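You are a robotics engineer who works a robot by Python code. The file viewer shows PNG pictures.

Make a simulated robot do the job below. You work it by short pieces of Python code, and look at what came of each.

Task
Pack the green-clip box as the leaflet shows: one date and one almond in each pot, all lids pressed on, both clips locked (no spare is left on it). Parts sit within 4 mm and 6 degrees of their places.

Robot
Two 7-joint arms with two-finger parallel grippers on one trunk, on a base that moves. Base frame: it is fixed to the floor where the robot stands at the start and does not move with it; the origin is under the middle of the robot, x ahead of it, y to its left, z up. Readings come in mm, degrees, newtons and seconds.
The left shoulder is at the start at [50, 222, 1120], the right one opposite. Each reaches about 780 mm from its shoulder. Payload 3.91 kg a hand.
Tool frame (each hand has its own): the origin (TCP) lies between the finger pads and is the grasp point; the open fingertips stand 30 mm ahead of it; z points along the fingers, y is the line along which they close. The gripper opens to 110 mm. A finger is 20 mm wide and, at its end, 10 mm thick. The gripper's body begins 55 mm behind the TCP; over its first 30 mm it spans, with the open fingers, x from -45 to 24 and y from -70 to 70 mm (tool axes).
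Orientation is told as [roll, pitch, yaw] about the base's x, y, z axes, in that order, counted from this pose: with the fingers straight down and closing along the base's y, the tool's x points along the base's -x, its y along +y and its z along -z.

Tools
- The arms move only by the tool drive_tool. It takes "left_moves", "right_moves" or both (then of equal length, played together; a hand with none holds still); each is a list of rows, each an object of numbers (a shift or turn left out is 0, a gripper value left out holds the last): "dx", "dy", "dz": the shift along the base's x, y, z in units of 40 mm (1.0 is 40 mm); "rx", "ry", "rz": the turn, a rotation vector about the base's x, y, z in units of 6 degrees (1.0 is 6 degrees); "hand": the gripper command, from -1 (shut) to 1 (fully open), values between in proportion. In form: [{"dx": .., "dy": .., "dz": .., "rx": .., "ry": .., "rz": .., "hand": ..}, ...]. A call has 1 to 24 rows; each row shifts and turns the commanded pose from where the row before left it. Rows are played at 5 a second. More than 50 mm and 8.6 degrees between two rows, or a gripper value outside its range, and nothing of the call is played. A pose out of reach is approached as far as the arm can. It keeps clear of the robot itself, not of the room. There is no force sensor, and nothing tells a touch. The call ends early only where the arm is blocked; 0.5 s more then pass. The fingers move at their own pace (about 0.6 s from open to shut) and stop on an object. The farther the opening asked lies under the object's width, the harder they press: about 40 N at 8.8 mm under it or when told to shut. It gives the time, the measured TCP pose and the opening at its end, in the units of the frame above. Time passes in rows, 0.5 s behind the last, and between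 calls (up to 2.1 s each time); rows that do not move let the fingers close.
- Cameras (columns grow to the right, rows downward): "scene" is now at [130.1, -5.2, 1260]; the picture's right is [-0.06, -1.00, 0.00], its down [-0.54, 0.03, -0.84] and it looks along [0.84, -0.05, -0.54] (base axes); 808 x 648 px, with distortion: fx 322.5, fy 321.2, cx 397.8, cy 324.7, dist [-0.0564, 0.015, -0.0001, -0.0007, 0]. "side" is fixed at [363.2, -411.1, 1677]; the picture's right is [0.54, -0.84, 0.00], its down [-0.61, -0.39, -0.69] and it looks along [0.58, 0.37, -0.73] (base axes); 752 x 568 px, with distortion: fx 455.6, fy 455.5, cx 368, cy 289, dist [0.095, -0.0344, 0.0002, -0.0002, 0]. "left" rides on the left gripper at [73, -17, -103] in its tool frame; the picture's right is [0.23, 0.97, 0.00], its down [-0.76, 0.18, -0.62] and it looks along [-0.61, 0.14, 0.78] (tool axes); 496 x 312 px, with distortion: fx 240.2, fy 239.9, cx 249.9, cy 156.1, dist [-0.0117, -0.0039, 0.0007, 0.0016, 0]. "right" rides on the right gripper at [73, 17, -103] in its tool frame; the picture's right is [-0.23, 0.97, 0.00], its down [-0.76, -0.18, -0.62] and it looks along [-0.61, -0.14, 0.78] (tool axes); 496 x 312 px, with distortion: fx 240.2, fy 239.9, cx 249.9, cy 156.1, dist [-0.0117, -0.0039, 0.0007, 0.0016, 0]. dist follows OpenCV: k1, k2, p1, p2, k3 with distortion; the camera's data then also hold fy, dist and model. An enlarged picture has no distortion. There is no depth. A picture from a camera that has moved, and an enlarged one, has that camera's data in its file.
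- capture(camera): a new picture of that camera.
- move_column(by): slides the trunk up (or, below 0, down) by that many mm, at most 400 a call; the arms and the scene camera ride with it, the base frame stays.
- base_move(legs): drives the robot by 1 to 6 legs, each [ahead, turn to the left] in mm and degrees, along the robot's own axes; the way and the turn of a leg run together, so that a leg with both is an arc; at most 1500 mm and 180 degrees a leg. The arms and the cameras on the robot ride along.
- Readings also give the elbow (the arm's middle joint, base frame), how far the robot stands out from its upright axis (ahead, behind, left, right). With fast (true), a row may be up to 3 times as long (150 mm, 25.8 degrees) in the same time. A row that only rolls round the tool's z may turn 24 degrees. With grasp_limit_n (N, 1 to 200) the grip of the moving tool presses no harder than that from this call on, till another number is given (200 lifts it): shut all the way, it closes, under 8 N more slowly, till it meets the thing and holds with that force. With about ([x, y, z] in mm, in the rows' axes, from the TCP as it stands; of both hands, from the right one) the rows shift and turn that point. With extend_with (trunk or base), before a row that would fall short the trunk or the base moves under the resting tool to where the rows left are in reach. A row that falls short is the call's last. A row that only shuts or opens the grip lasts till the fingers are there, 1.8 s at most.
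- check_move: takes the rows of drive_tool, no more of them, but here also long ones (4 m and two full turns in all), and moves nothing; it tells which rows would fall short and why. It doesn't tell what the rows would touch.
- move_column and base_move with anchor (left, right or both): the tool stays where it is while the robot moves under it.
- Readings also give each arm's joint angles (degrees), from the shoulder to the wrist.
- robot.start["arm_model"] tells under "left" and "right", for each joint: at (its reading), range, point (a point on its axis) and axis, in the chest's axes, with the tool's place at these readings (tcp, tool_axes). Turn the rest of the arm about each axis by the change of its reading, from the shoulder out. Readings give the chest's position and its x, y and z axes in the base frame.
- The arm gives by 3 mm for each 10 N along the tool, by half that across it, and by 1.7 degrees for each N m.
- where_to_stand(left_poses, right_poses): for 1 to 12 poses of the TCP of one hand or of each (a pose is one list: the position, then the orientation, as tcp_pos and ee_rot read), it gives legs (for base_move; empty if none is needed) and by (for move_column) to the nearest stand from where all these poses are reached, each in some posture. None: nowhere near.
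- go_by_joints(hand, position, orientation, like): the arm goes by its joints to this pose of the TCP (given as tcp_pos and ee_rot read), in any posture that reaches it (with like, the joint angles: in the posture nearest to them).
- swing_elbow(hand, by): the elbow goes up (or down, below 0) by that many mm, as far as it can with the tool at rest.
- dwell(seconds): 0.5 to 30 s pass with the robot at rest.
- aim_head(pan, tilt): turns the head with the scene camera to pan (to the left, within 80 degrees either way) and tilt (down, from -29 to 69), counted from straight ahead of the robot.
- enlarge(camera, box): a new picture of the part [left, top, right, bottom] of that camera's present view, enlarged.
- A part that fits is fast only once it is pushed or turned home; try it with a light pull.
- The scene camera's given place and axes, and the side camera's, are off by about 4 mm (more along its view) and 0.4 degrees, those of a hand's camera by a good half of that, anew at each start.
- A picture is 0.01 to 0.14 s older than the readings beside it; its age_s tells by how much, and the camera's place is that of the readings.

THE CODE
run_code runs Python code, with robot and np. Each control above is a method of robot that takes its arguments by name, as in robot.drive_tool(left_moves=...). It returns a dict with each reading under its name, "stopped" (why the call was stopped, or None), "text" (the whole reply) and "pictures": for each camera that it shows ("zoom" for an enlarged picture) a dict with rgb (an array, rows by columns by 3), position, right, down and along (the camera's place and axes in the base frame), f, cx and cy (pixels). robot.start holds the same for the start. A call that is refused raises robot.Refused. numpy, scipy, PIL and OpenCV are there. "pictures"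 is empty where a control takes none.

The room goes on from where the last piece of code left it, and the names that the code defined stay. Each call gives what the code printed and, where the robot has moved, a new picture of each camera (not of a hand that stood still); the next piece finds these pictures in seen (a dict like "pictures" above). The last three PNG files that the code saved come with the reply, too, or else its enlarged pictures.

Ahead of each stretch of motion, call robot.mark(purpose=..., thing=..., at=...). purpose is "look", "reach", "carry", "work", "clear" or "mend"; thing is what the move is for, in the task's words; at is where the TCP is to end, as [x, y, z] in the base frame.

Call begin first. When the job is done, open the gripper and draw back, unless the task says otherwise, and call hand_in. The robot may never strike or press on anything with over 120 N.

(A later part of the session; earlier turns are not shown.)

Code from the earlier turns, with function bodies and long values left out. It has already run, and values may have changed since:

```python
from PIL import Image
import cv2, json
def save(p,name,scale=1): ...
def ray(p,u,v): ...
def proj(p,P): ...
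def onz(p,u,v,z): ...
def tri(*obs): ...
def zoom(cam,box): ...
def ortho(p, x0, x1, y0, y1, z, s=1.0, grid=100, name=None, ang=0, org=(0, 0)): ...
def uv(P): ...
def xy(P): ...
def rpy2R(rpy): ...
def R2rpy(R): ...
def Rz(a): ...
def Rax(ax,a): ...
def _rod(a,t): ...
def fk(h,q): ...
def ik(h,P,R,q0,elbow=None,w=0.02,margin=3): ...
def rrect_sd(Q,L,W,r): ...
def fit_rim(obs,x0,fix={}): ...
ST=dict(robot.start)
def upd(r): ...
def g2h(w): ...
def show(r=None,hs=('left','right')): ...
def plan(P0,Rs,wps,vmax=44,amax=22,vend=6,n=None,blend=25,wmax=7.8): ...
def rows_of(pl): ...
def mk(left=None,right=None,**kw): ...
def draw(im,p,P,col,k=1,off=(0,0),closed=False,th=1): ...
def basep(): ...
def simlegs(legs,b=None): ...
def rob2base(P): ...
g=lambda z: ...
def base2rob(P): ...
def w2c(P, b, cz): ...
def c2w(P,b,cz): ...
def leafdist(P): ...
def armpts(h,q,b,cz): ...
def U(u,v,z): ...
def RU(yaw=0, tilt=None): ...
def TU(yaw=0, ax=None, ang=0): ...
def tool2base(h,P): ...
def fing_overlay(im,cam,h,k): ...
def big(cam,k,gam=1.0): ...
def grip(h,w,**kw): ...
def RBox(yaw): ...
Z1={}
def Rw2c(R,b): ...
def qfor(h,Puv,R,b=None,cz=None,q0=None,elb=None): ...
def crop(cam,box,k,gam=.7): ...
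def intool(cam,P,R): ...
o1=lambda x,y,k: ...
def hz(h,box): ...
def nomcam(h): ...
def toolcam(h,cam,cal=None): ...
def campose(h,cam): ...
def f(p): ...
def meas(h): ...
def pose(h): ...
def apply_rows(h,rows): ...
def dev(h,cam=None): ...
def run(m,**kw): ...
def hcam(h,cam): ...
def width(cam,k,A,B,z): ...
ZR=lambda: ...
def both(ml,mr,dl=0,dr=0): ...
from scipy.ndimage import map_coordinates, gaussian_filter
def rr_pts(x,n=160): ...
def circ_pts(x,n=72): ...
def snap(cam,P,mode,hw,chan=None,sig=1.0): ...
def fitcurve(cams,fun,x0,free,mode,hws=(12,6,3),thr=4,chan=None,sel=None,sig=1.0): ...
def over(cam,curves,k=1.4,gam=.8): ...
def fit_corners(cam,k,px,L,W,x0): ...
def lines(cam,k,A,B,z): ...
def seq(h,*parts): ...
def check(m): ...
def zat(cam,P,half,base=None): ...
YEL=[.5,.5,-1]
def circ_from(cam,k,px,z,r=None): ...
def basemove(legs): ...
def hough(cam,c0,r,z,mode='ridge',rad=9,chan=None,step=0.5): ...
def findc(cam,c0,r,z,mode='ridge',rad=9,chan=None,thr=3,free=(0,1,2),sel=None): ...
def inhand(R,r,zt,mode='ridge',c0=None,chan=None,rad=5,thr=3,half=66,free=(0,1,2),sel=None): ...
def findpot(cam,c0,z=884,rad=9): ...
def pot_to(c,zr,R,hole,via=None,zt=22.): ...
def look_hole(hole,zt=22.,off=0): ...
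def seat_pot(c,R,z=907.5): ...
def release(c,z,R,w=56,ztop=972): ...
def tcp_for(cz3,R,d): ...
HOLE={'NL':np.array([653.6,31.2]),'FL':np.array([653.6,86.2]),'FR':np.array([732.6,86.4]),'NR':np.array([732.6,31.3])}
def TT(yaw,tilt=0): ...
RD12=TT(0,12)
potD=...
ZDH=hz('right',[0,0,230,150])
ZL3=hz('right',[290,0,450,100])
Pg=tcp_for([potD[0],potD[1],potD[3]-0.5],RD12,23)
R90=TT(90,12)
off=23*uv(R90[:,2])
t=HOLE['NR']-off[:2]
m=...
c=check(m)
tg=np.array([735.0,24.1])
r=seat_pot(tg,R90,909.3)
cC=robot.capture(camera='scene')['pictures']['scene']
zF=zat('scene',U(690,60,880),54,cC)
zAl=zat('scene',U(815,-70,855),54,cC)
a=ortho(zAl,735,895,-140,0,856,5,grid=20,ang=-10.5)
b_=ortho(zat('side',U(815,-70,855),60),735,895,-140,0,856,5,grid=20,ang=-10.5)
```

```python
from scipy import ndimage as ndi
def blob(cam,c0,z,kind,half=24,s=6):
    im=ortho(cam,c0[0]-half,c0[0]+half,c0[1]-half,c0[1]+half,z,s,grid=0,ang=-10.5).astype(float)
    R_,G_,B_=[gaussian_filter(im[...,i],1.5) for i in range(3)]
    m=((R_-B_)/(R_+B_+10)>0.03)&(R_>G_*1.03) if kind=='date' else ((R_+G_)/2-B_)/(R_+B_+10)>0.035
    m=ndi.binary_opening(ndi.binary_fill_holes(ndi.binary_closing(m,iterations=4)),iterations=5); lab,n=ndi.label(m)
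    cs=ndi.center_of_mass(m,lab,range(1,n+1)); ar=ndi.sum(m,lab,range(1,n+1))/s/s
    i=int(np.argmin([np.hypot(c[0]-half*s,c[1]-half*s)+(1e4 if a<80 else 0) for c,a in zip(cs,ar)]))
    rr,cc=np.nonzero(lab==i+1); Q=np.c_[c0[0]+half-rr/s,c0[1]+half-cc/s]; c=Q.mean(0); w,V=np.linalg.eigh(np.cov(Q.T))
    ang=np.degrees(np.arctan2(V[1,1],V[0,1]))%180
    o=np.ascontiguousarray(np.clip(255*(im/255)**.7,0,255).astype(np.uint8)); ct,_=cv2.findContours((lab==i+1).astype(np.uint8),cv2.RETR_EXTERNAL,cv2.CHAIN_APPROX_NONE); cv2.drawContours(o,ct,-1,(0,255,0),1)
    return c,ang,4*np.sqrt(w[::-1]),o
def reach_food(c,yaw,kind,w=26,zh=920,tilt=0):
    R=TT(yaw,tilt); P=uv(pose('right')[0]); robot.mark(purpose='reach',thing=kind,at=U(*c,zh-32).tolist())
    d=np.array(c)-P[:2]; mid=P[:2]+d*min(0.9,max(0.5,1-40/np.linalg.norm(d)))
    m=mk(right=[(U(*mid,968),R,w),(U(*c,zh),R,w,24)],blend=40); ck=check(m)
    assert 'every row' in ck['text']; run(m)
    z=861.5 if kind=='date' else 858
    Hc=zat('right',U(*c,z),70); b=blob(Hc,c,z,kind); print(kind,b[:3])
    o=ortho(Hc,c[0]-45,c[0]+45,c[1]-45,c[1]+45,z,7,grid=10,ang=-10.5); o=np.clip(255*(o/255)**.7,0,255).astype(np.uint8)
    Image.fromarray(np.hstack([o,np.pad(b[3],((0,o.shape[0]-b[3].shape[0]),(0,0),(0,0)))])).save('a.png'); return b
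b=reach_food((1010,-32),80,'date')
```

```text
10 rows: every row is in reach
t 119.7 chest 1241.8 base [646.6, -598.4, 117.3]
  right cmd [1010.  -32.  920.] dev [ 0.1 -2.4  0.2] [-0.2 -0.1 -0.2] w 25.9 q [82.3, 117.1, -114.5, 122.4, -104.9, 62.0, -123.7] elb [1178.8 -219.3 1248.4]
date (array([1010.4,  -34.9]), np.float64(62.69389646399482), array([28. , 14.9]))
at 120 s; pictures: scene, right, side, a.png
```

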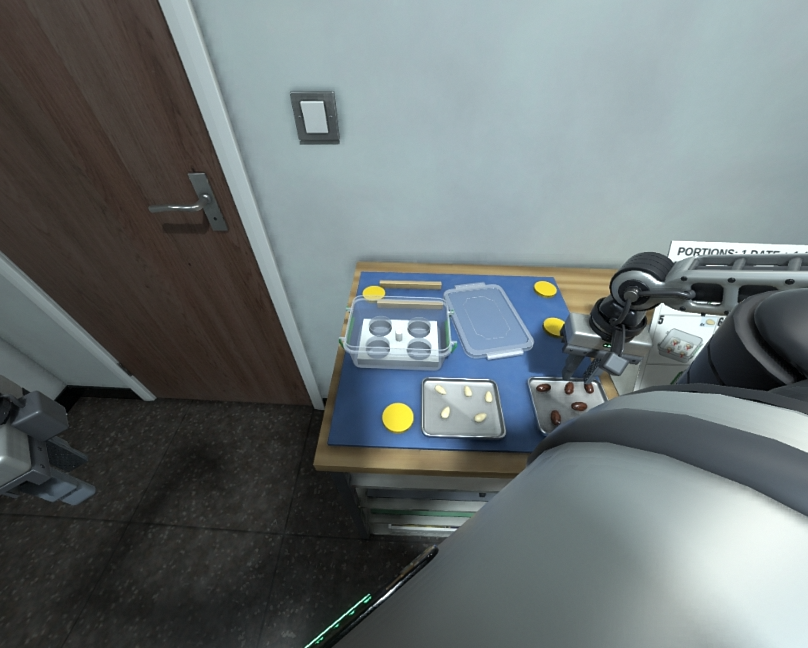

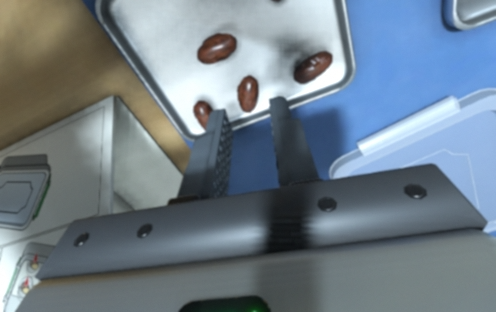

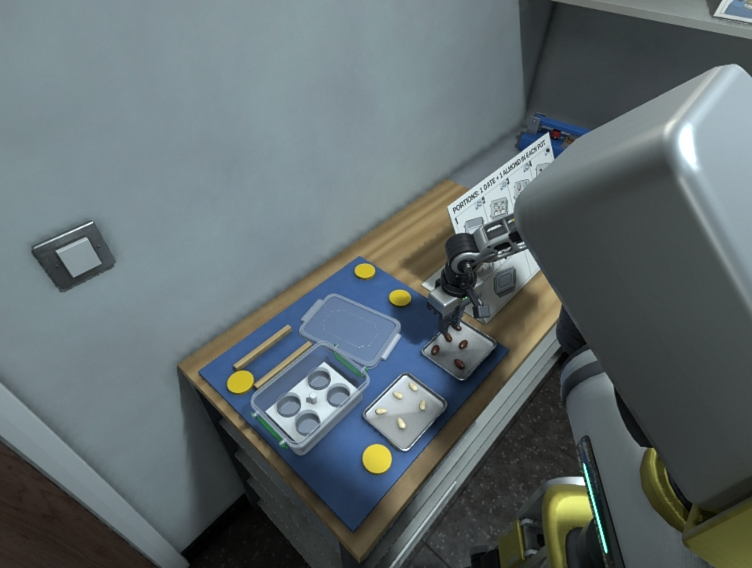

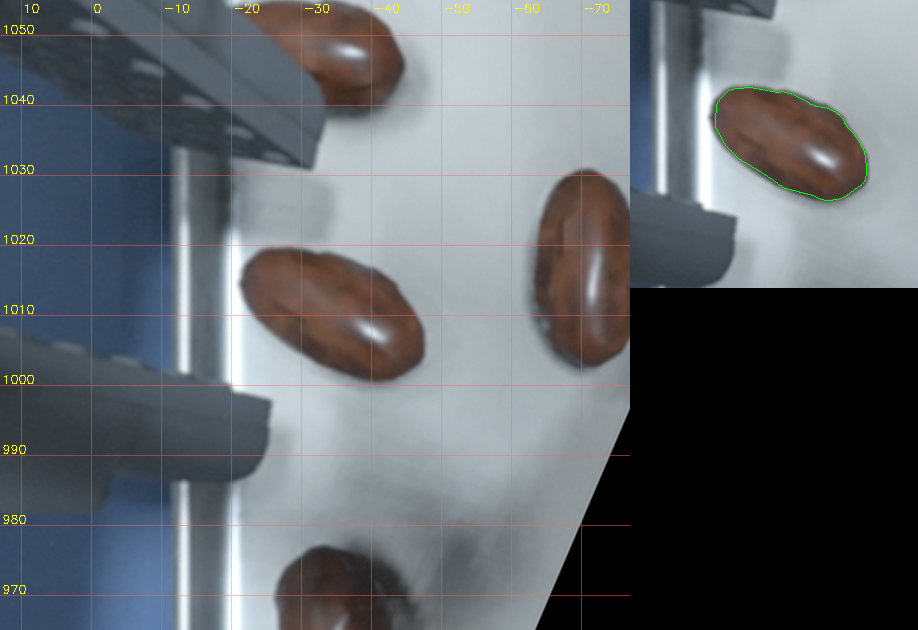

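```python
def pick_food(c,yaw,z,w,lim=10,tilt=0):
    R=TT(yaw,tilt)
    m=seq('right',[(U(*c,z+16),R,w,12),(U(*c,z),R,w,9),dict(vend=4)],('hand',0)); r=run(m,grasp_limit_n=lim); return r['right_grip_width']
def carry_food(t,yaw,kind,z=920,tilt=0):
    P=uv(pose('right')[0]); R0_=pose('right')[1]; R=TT(yaw,tilt); robot.mark(purpose='carry',thing=kind,at=U(*t,z).tolist())
    d=np.array(t)-P[:2]; L=np.linalg.norm(d); a=P[:2]+d*min(0.2,25/L)
    m=mk(right=[(U(*P[:2],P[2]+22),R0_,None,22),(U(*a,978),None,None),(U(*t,978),R,None),(U(*t,z),R,None,26)],blend=28); ck=check(m)
    assert 'every row' in ck['text']; return run(m)
def drop_food(kind,w,ztop=968):
    P,R=pose('right'); robot.mark(purpose='clear',thing=kind,at=[P[0],P[1],ztop])
    return run(seq('right',('hand',w),[([P[0],P[1],ztop],R,w,34),dict(vend=20)]))
def boxview(name='b.png'):
    a=big(zat('scene',U(695,60,880),50),.85,.8); b_=big(zat('side',U(695,60,880),48),.92,.8); H=max(a.shape[0],b_.shape[0])
    Image.fromarray(np.hstack([np.pad(x,((0,H-x.shape[0]),(0,0),(0,0))) for x in(a,b_)])).save(name)
def handview(name='a.png',half=75,dz=35):
    P=uv(pose('right')[0]); Hc=zat('right',U(P[0],P[1],P[2]-dz),half); Image.fromarray(big(Hc,2,.75)).save(name); return Hc
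w=pick_food((1010.4,-34),72,887.3,25)
if 10<w<19:
    carry_food(HOLE['FL']+[-4.5,0],85,'date'); Hc=handview(); boxview()
```

```text
t 122.6 chest 1241.8 base [646.6, -598.4, 117.3]
  right cmd [1010.4  -34.   887.3] dev [-0.4  1.  -0.2] [-0.2 -0.2  0. ] w 14.0 q [81.6, 112.3, -121.0, 118.7, -107.9, 55.1, -113.0] elb [1172.1 -195.5 1245.9]
15 rows: every row is in reach
t 126.0 chest 1241.6 base [646.6, -598.4, 117.3]
  right cmd [649.1  86.2 920. ] dev [ 0.3  0.1 -1.5] [0.  0.1 0. ] w 14.0 q [80.5, 45.0, -101.2, 81.6, -94.2, 71.3, -99.2] elb [ 909.4    0.4 1201.8]
at 126 s; pictures: scene, right, side, a.png, b.png
```

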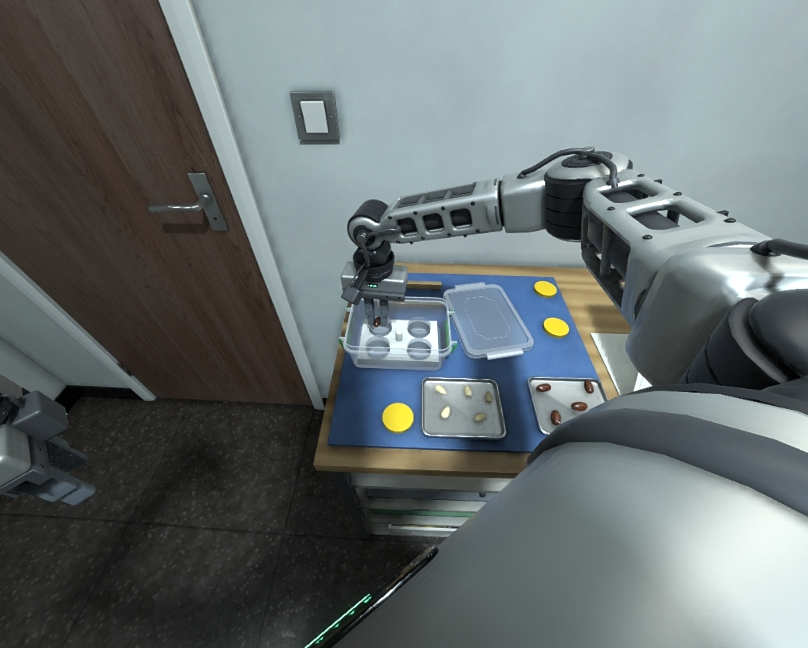

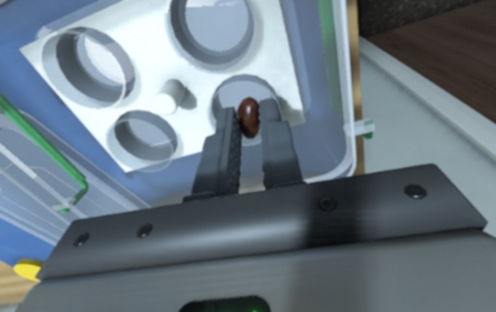

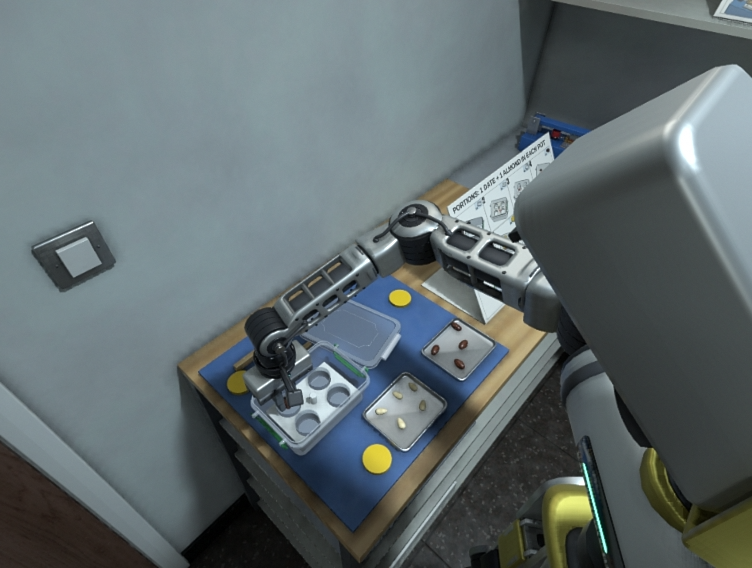

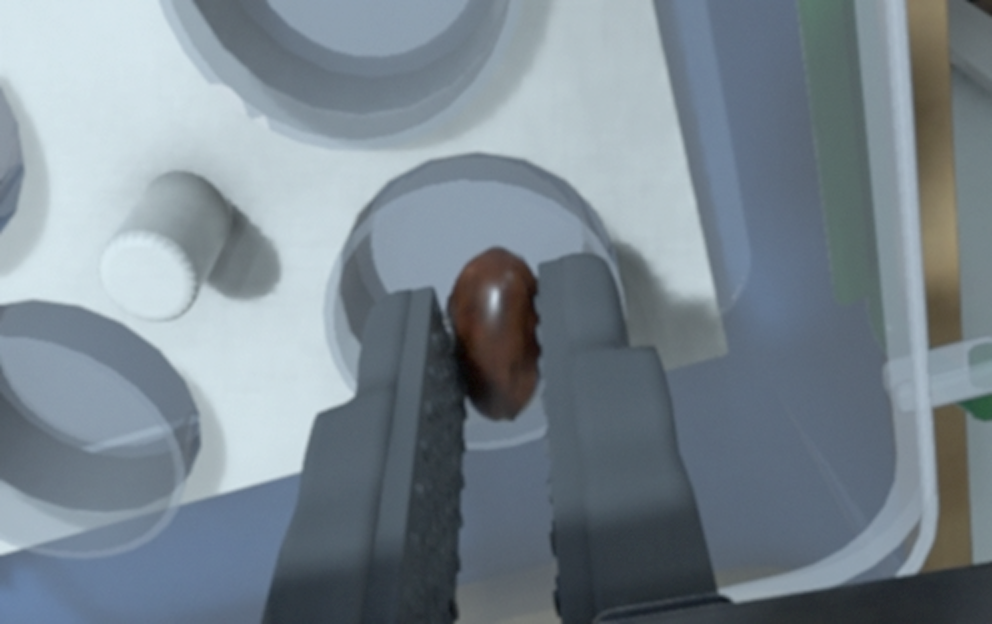

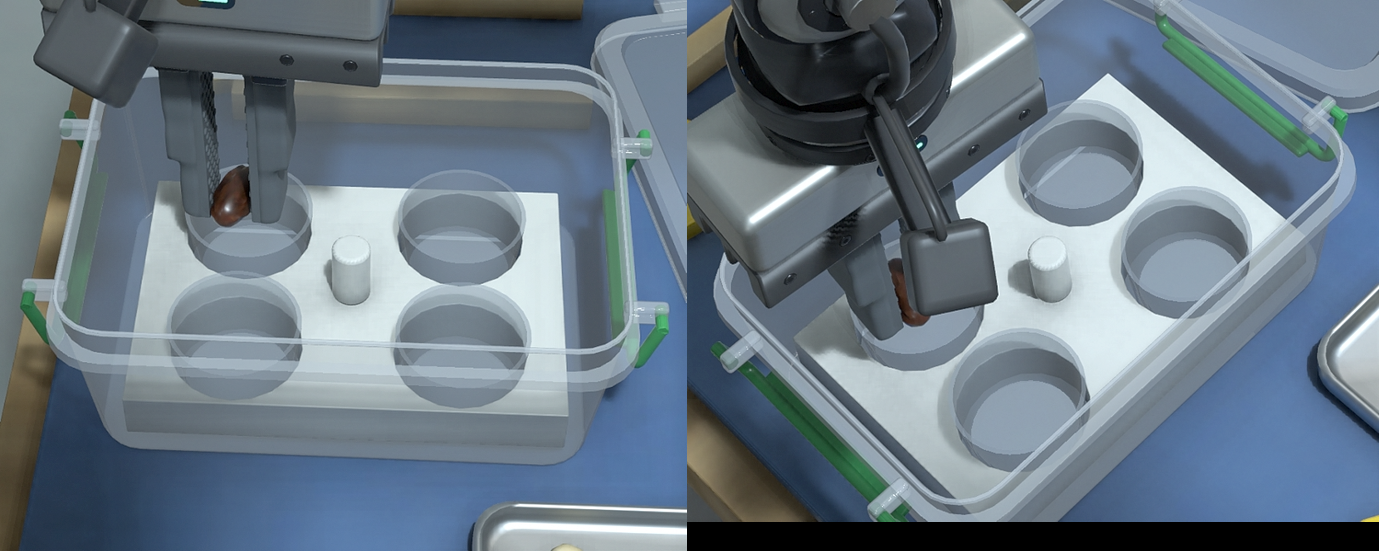

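```python
drop_food('date',26)
b=reach_food((1017,-70),0,'date'); boxview()
```

```text
t 127.5 chest 1241.6 base [646.6, -598.4, 117.3]
  right cmd [649.1  86.2 968. ] dev [-1.1  2.8  0.5] [0.  0.2 0. ] w 26.1 q [85.4, 46.7, -99.0, 84.4, -91.9, 77.3, -99.0] elb [ 915.3    1.4 1224.5]
15 rows: every row is in reach
t 130.9 chest 1241.5 base [646.6, -598.4, 117.3]
  right cmd [1017.  -70.  920.] dev [-1.9 -2.4  0.7] [-0.  -0.1 -0.1] w 26.1 q [80.0, 123.3, -116.2, 129.1, -109.2, 60.2, -42.4] elb [1186.  -254.3 1260.3]
date (array([1017.3,  -70. ]), np.float64(2.441486777705819), array([28.1, 13.6]))
at 131 s; pictures: scene, right, side, a.png, b.png
```

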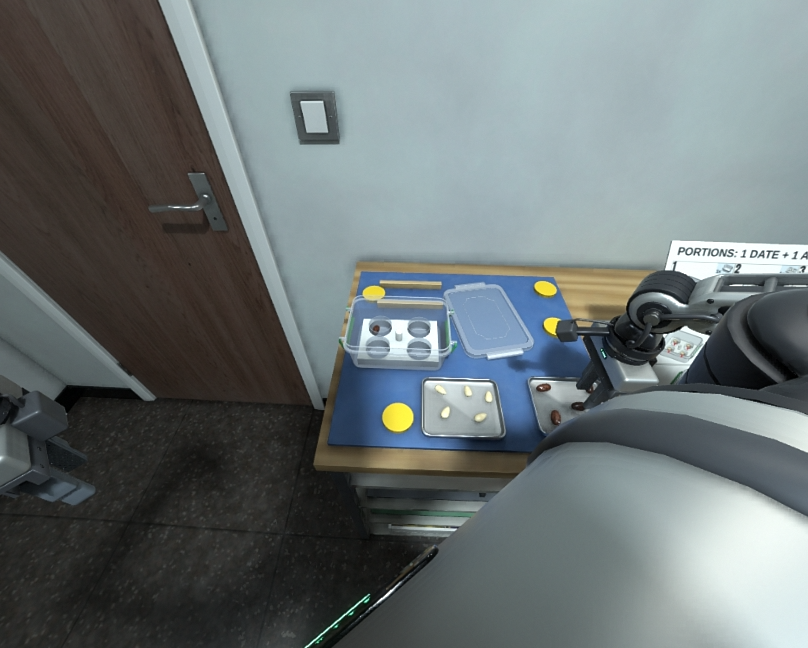

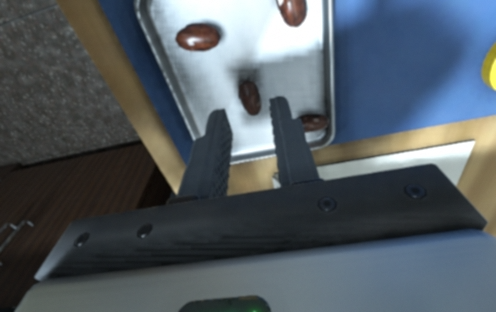

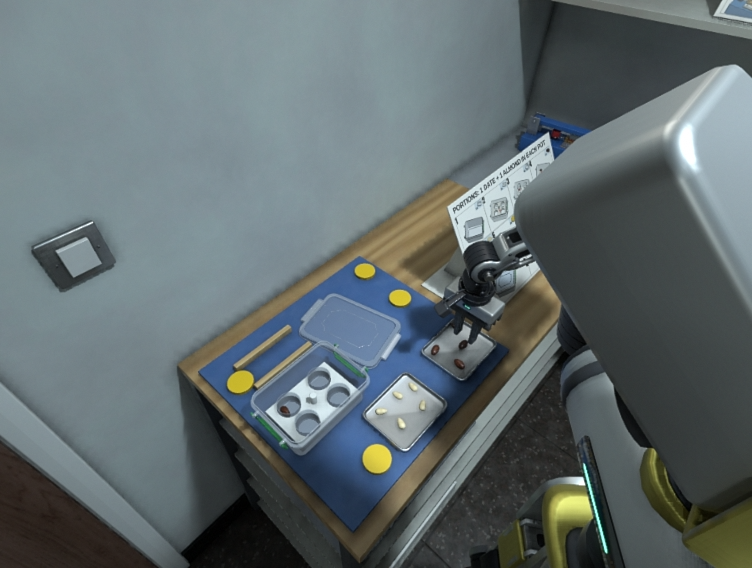

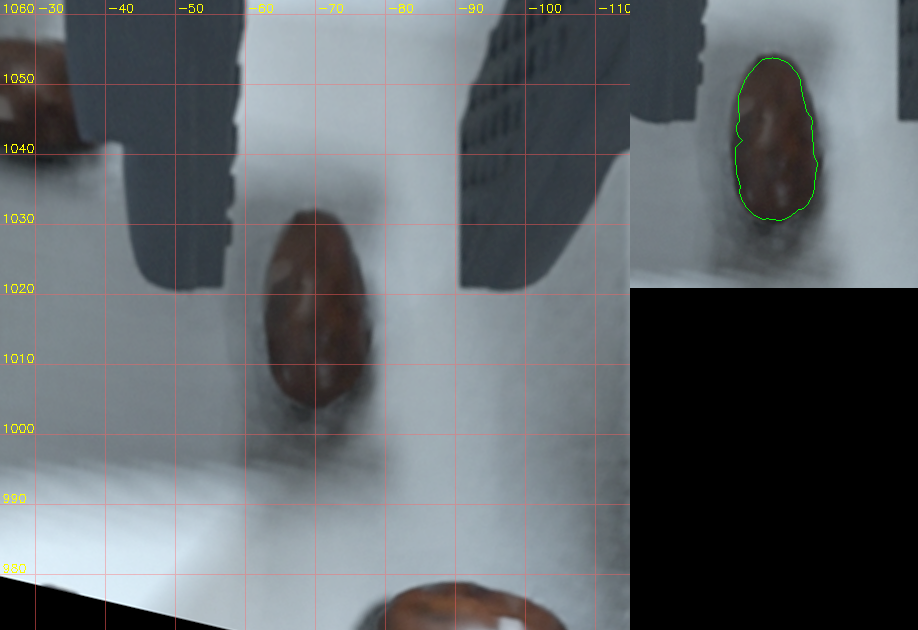

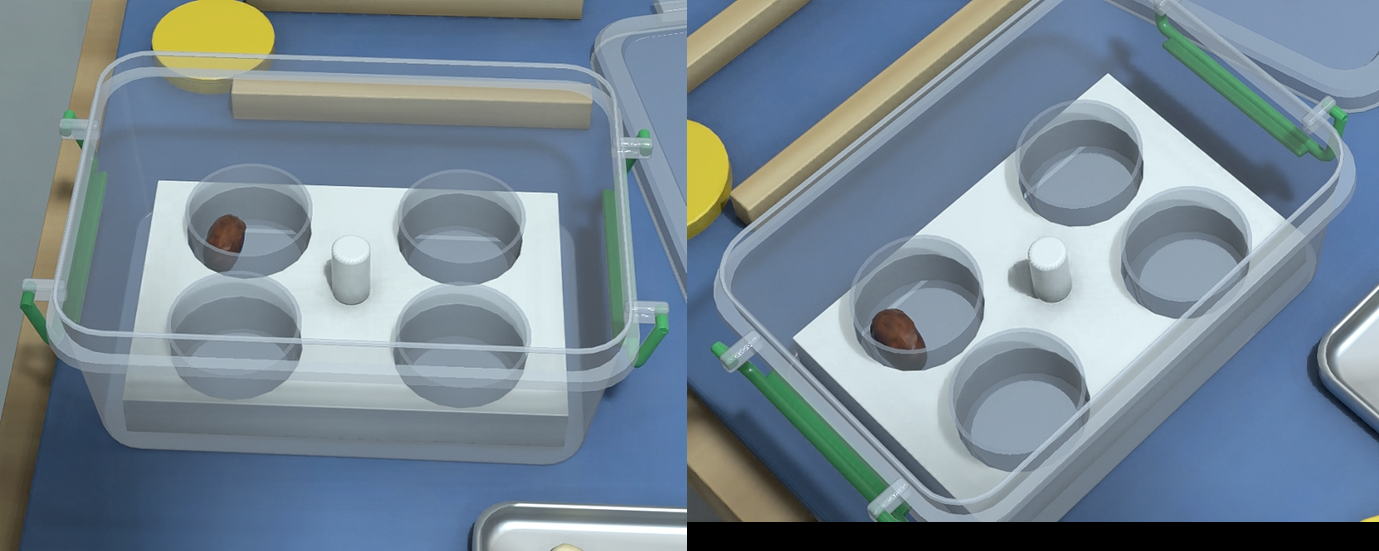

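```python
w=pick_food((1017.8,-70),2,887.3,26)
if 10<w<19:
    carry_food(HOLE['NL']+[-4.5,0],85,'date'); Hc=handview()
```

```text
t 133.4 chest 1241.8 base [646.6, -598.4, 117.3]
  right cmd [1017.8  -70.   887.3] dev [-0.9 -1.6  0.3] [ 0.  -0.1 -0. ] w 14.0 q [81.4, 118.9, -123.9, 124.9, -113.2, 54.5, -41.8] elb [1182.9 -232.9 1249.6]
17 rows: every row is in reach
t 137.2 chest 1241.8 base [646.6, -598.4, 117.3]
  right cmd [649.1  31.2 920. ] dev [ 1.6  0.2 -0.2] [ 0.1 -0.  -0.1] w 14.0 q [80.2, 47.4, -101.7, 94.9, -98.7, 71.8, -87.6] elb [ 918.9    0.5 1205.3]
at 137 s; pictures: scene, right, side, a.png
```

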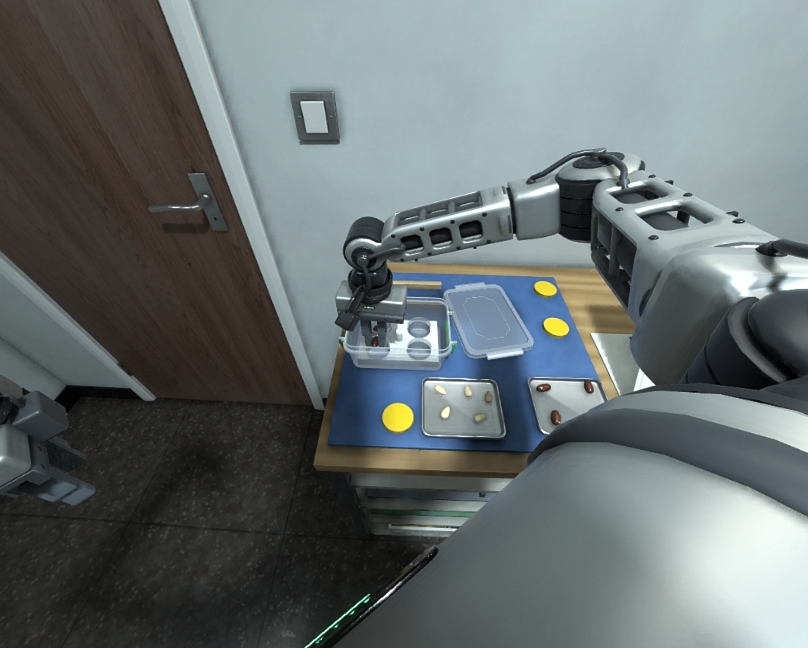

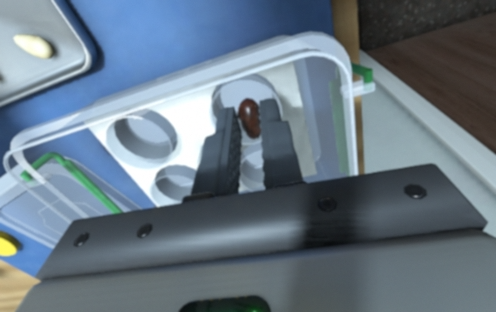

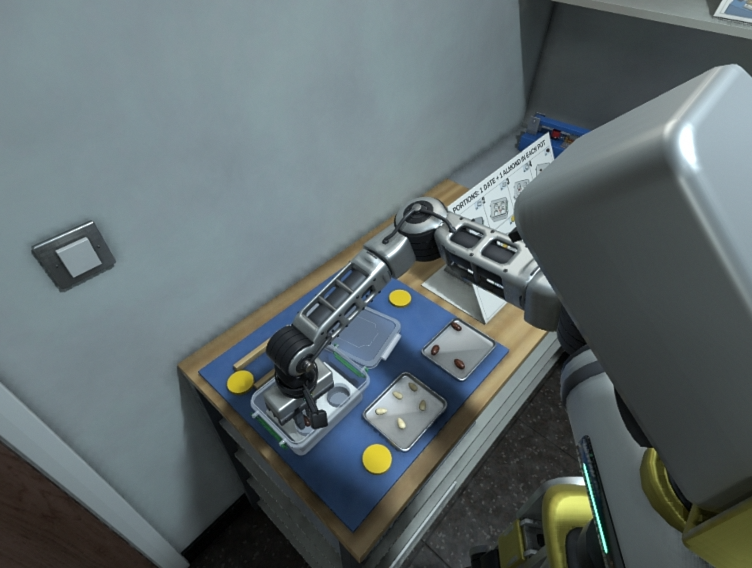

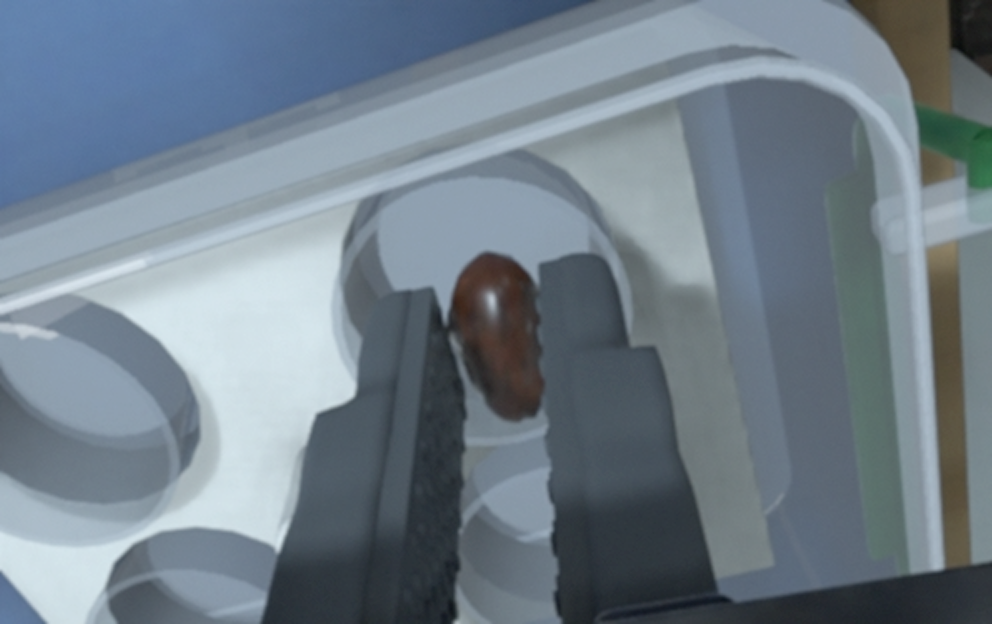

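```python
drop_food('date',26)
b=reach_food((969,-92),80,'date'); boxview()
```

```text
t 138.7 chest 1241.8 base [646.6, -598.4, 117.3]
  right cmd [649.1  31.2 968. ] dev [ 1.6 -1.3 -0.5] [0.1 0.1 0. ] w 26.1 q [84.8, 49.6, -99.1, 98.9, -95.6, 77.5, -87.0] elb [ 933.7    2.4 1221.2]
11 rows: every row is in reach
t 141.4 chest 1241.3 base [646.6, -598.4, 117.3]
  right cmd [969. -92. 920.] dev [ 0.  -1.9 -2.5] [0.1 0.1 0.2] w 26.1 q [75.3, 117.2, -115.9, 136.4, -115.9, 58.8, -107.5] elb [1178.7 -220.7 1264.6]
date (array([968.7, -94.9]), np.float64(80.1710086862985), array([28.3, 15.1]))
at 141 s; pictures: scene, right, side, a.png, b.png
```

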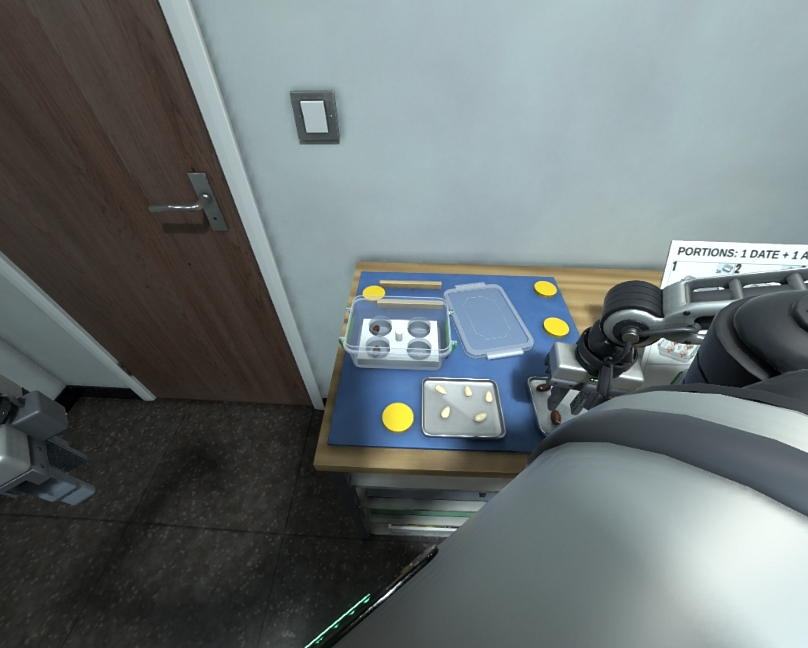

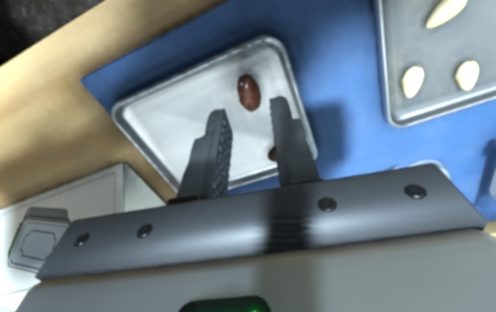

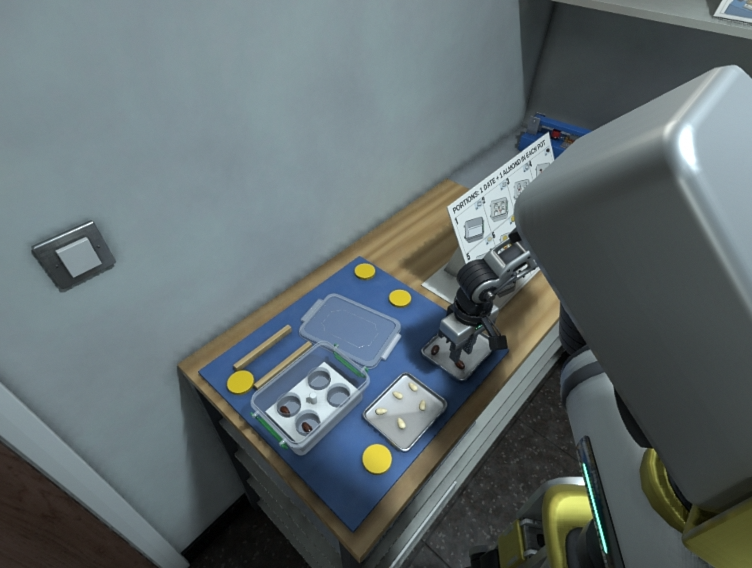

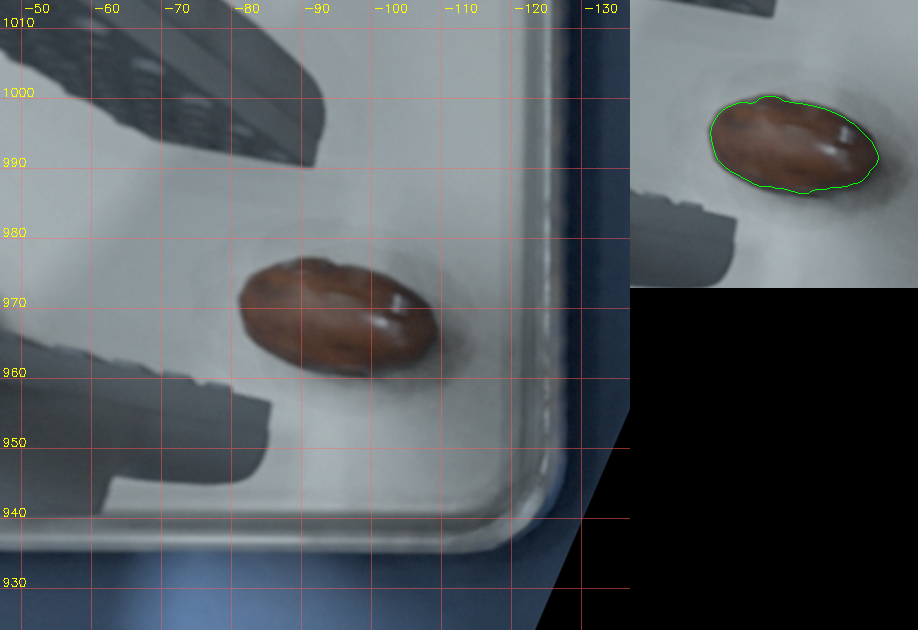

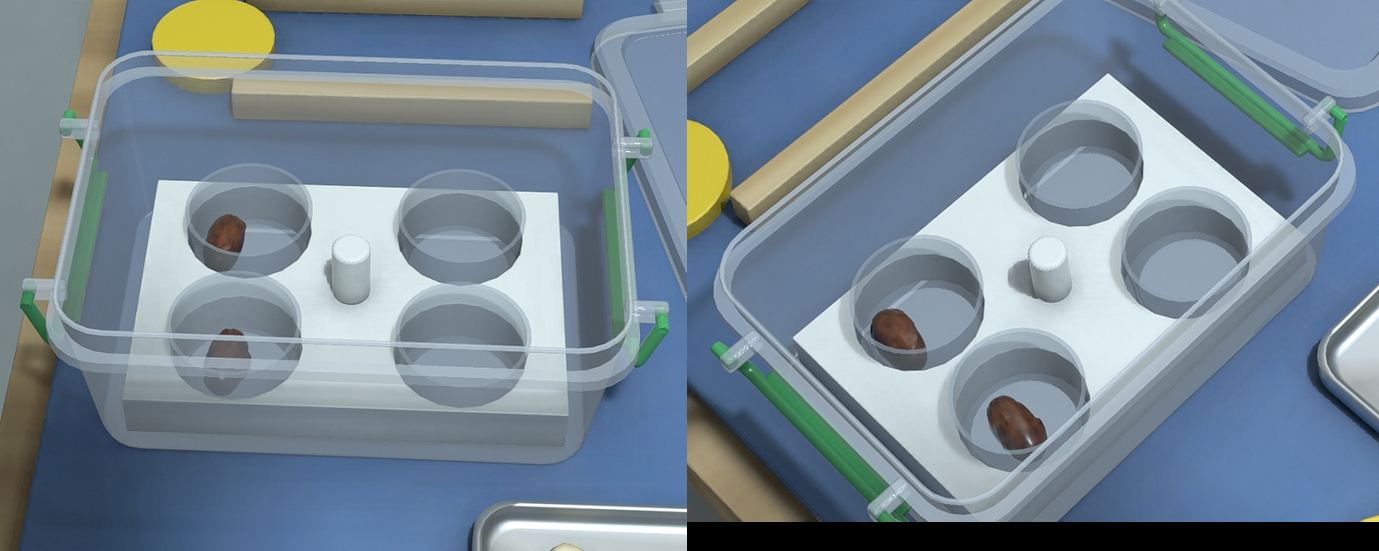

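```python
w=pick_food((969,-94.2),80,888,25)
if 10<w<19:
    carry_food(HOLE['FR']+[6.5,-0.7],85,'date'); Hc=handview()
```

```text
t 143.9 chest 1241.8 base [646.6, -598.4, 117.3]
  right cmd [969.  -94.2 888. ] dev [ 0.6 -0.3  0.4] [-0.   0.   0.2] w 14.6 q [76.0, 112.5, -123.1, 132.7, -121.3, 53.7, -103.4] elb [1172.2 -199.4 1255.6]
13 rows: every row is in reach
t 146.9 chest 1241.8 base [646.6, -598.4, 117.3]
  right cmd [739.1  85.7 920. ] dev [-0.4 -1.3 -2.3] [-0.2 -0.1 -0.1] w 14.6 q [78.5, 60.8, -100.2, 93.5, -97.1, 70.4, -102.6] elb [ 987.8  -17.9 1211.5]
at 147 s; pictures: scene, right, side, a.png
```

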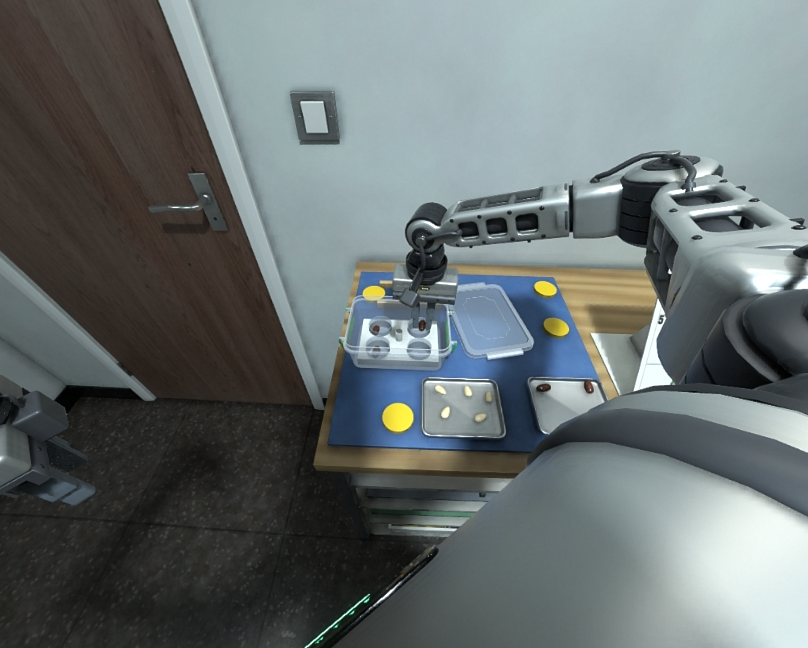

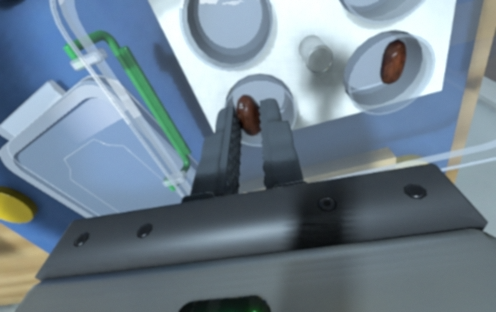

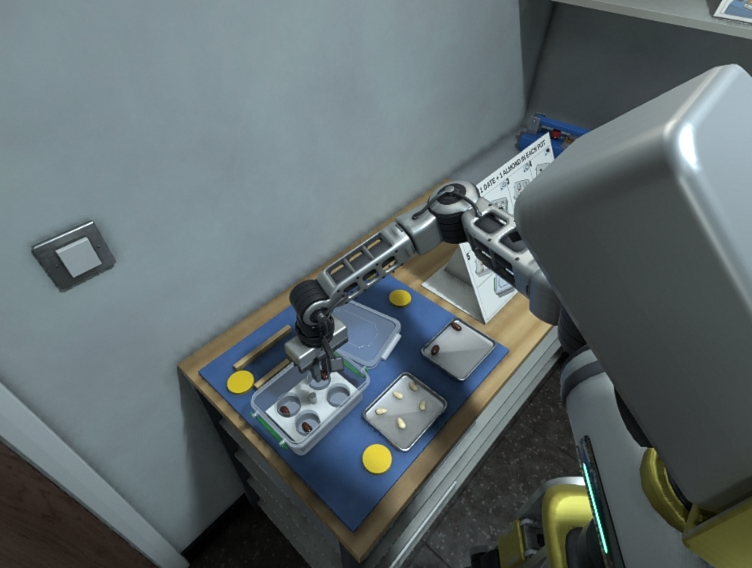

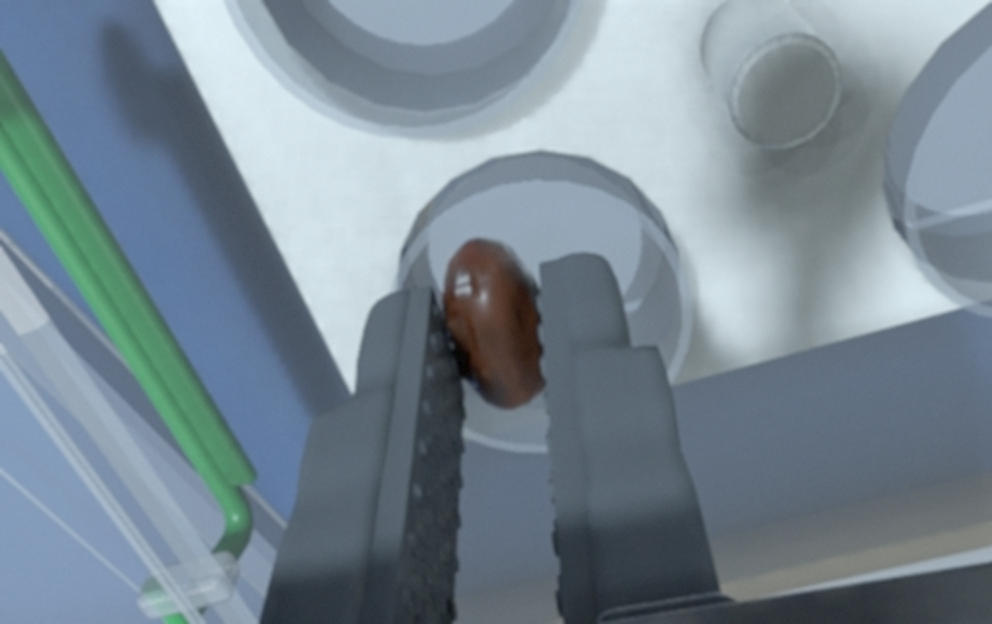

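```python
drop_food('date',24)
b=reach_food((962.5,-35),14,'date',w=22); boxview()
```

```text
t 148.4 chest 1241.8 base [646.6, -598.4, 117.3]
  right cmd [739.1  85.7 968. ] dev [ 1.5 -1.7  0. ] [-0.  -0.2 -0.1] w 23.4 q [83.4, 63.6, -97.3, 97.4, -94.6, 77.4, -102.5] elb [ 999.   -16.7 1223.4]
14 rows: every row is in reach
t 151.7 chest 1241.8 base [646.6, -598.4, 117.3]
  right cmd [962.5 -35.  920. ] dev [ 1.6 -4.   0.8] [ 0.1 -0.2  0. ] w 22.2 q [76.8, 109.8, -110.8, 127.0, -108.1, 61.1, -45.1] elb [1167.2 -183.6 1256.3]
date (array([961.4, -32.7]), np.float64(13.04613440827822), array([27.3, 13.4]))
at 152 s; pictures: scene, right, side, a.png, b.png
```

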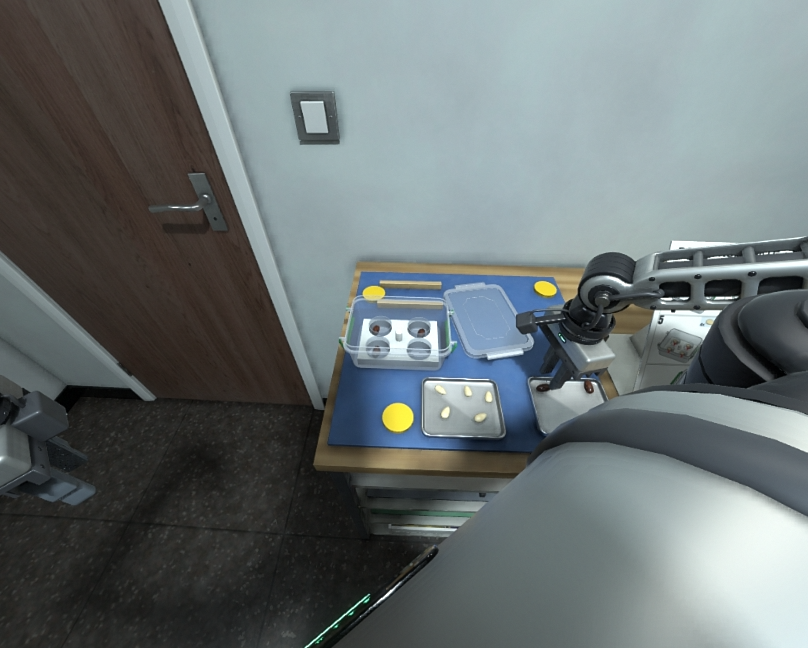

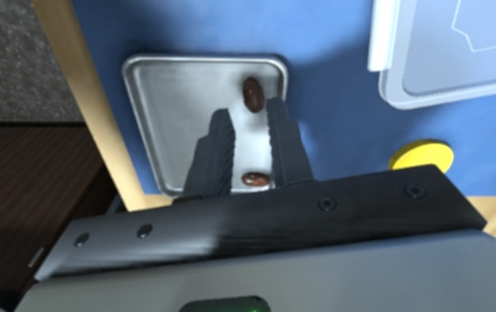

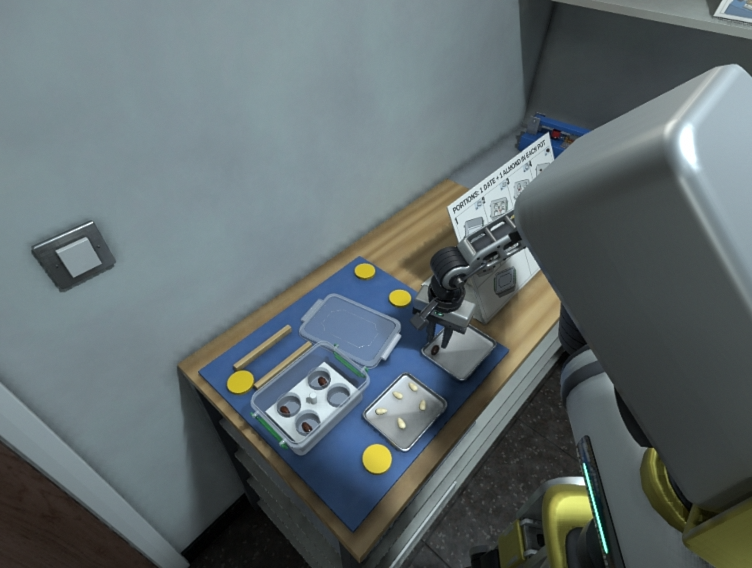

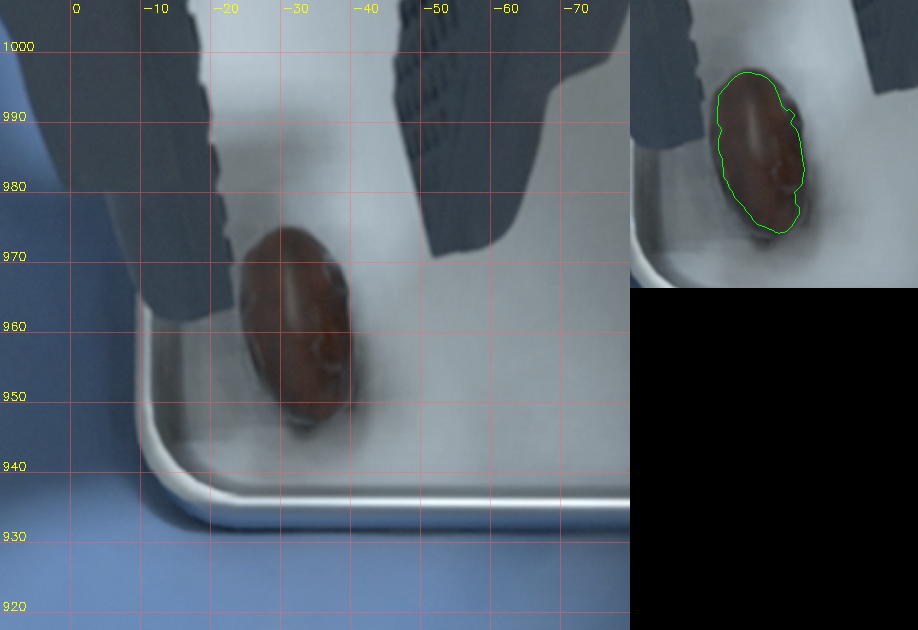

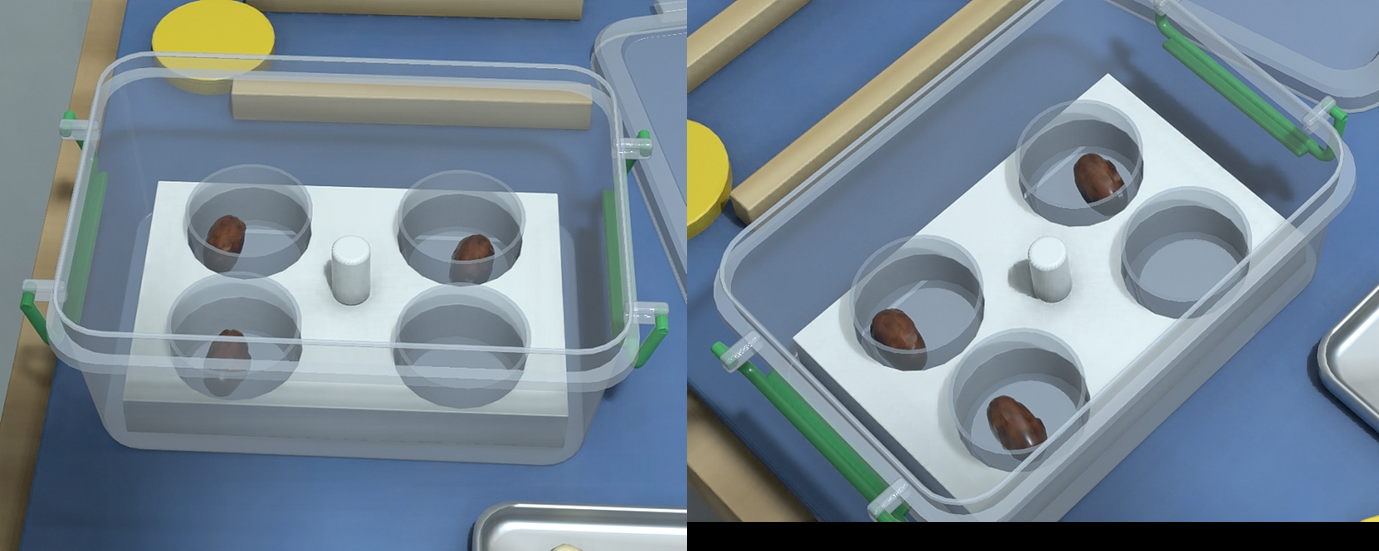

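```python
w=pick_food((961.8,-34.7),10,888,22)
if 10<w<19:
    carry_food(HOLE['NR']+[6.5,-0.5],85,'date'); Hc=handview()
```

```text
t 153.9 chest 1241.8 base [646.6, -598.3, 117.3]
  right cmd [961.8 -34.7 888. ] dev [-1.4  0.7  2. ] [0.4 0.3 0.3] w 13.5 q [74.9, 105.2, -115.1, 123.2, -111.0, 54.8, -38.7] elb [1156.7 -163.2 1252.2]
16 rows: every row is in reach
t 157.6 chest 1240.0 base [646.6, -598.4, 117.3]
  right cmd [739.1  30.8 920. ] dev [-0.3 -0.4 -0.7] [-0.3 -0.3 -0.3] w 0.0 q [78.7, 64.1, -101.5, 106.8, -101.2, 71.0, -91.9] elb [1004.5  -24.7 1208.9]
at 158 s; pictures: scene, right, side, a.png
```

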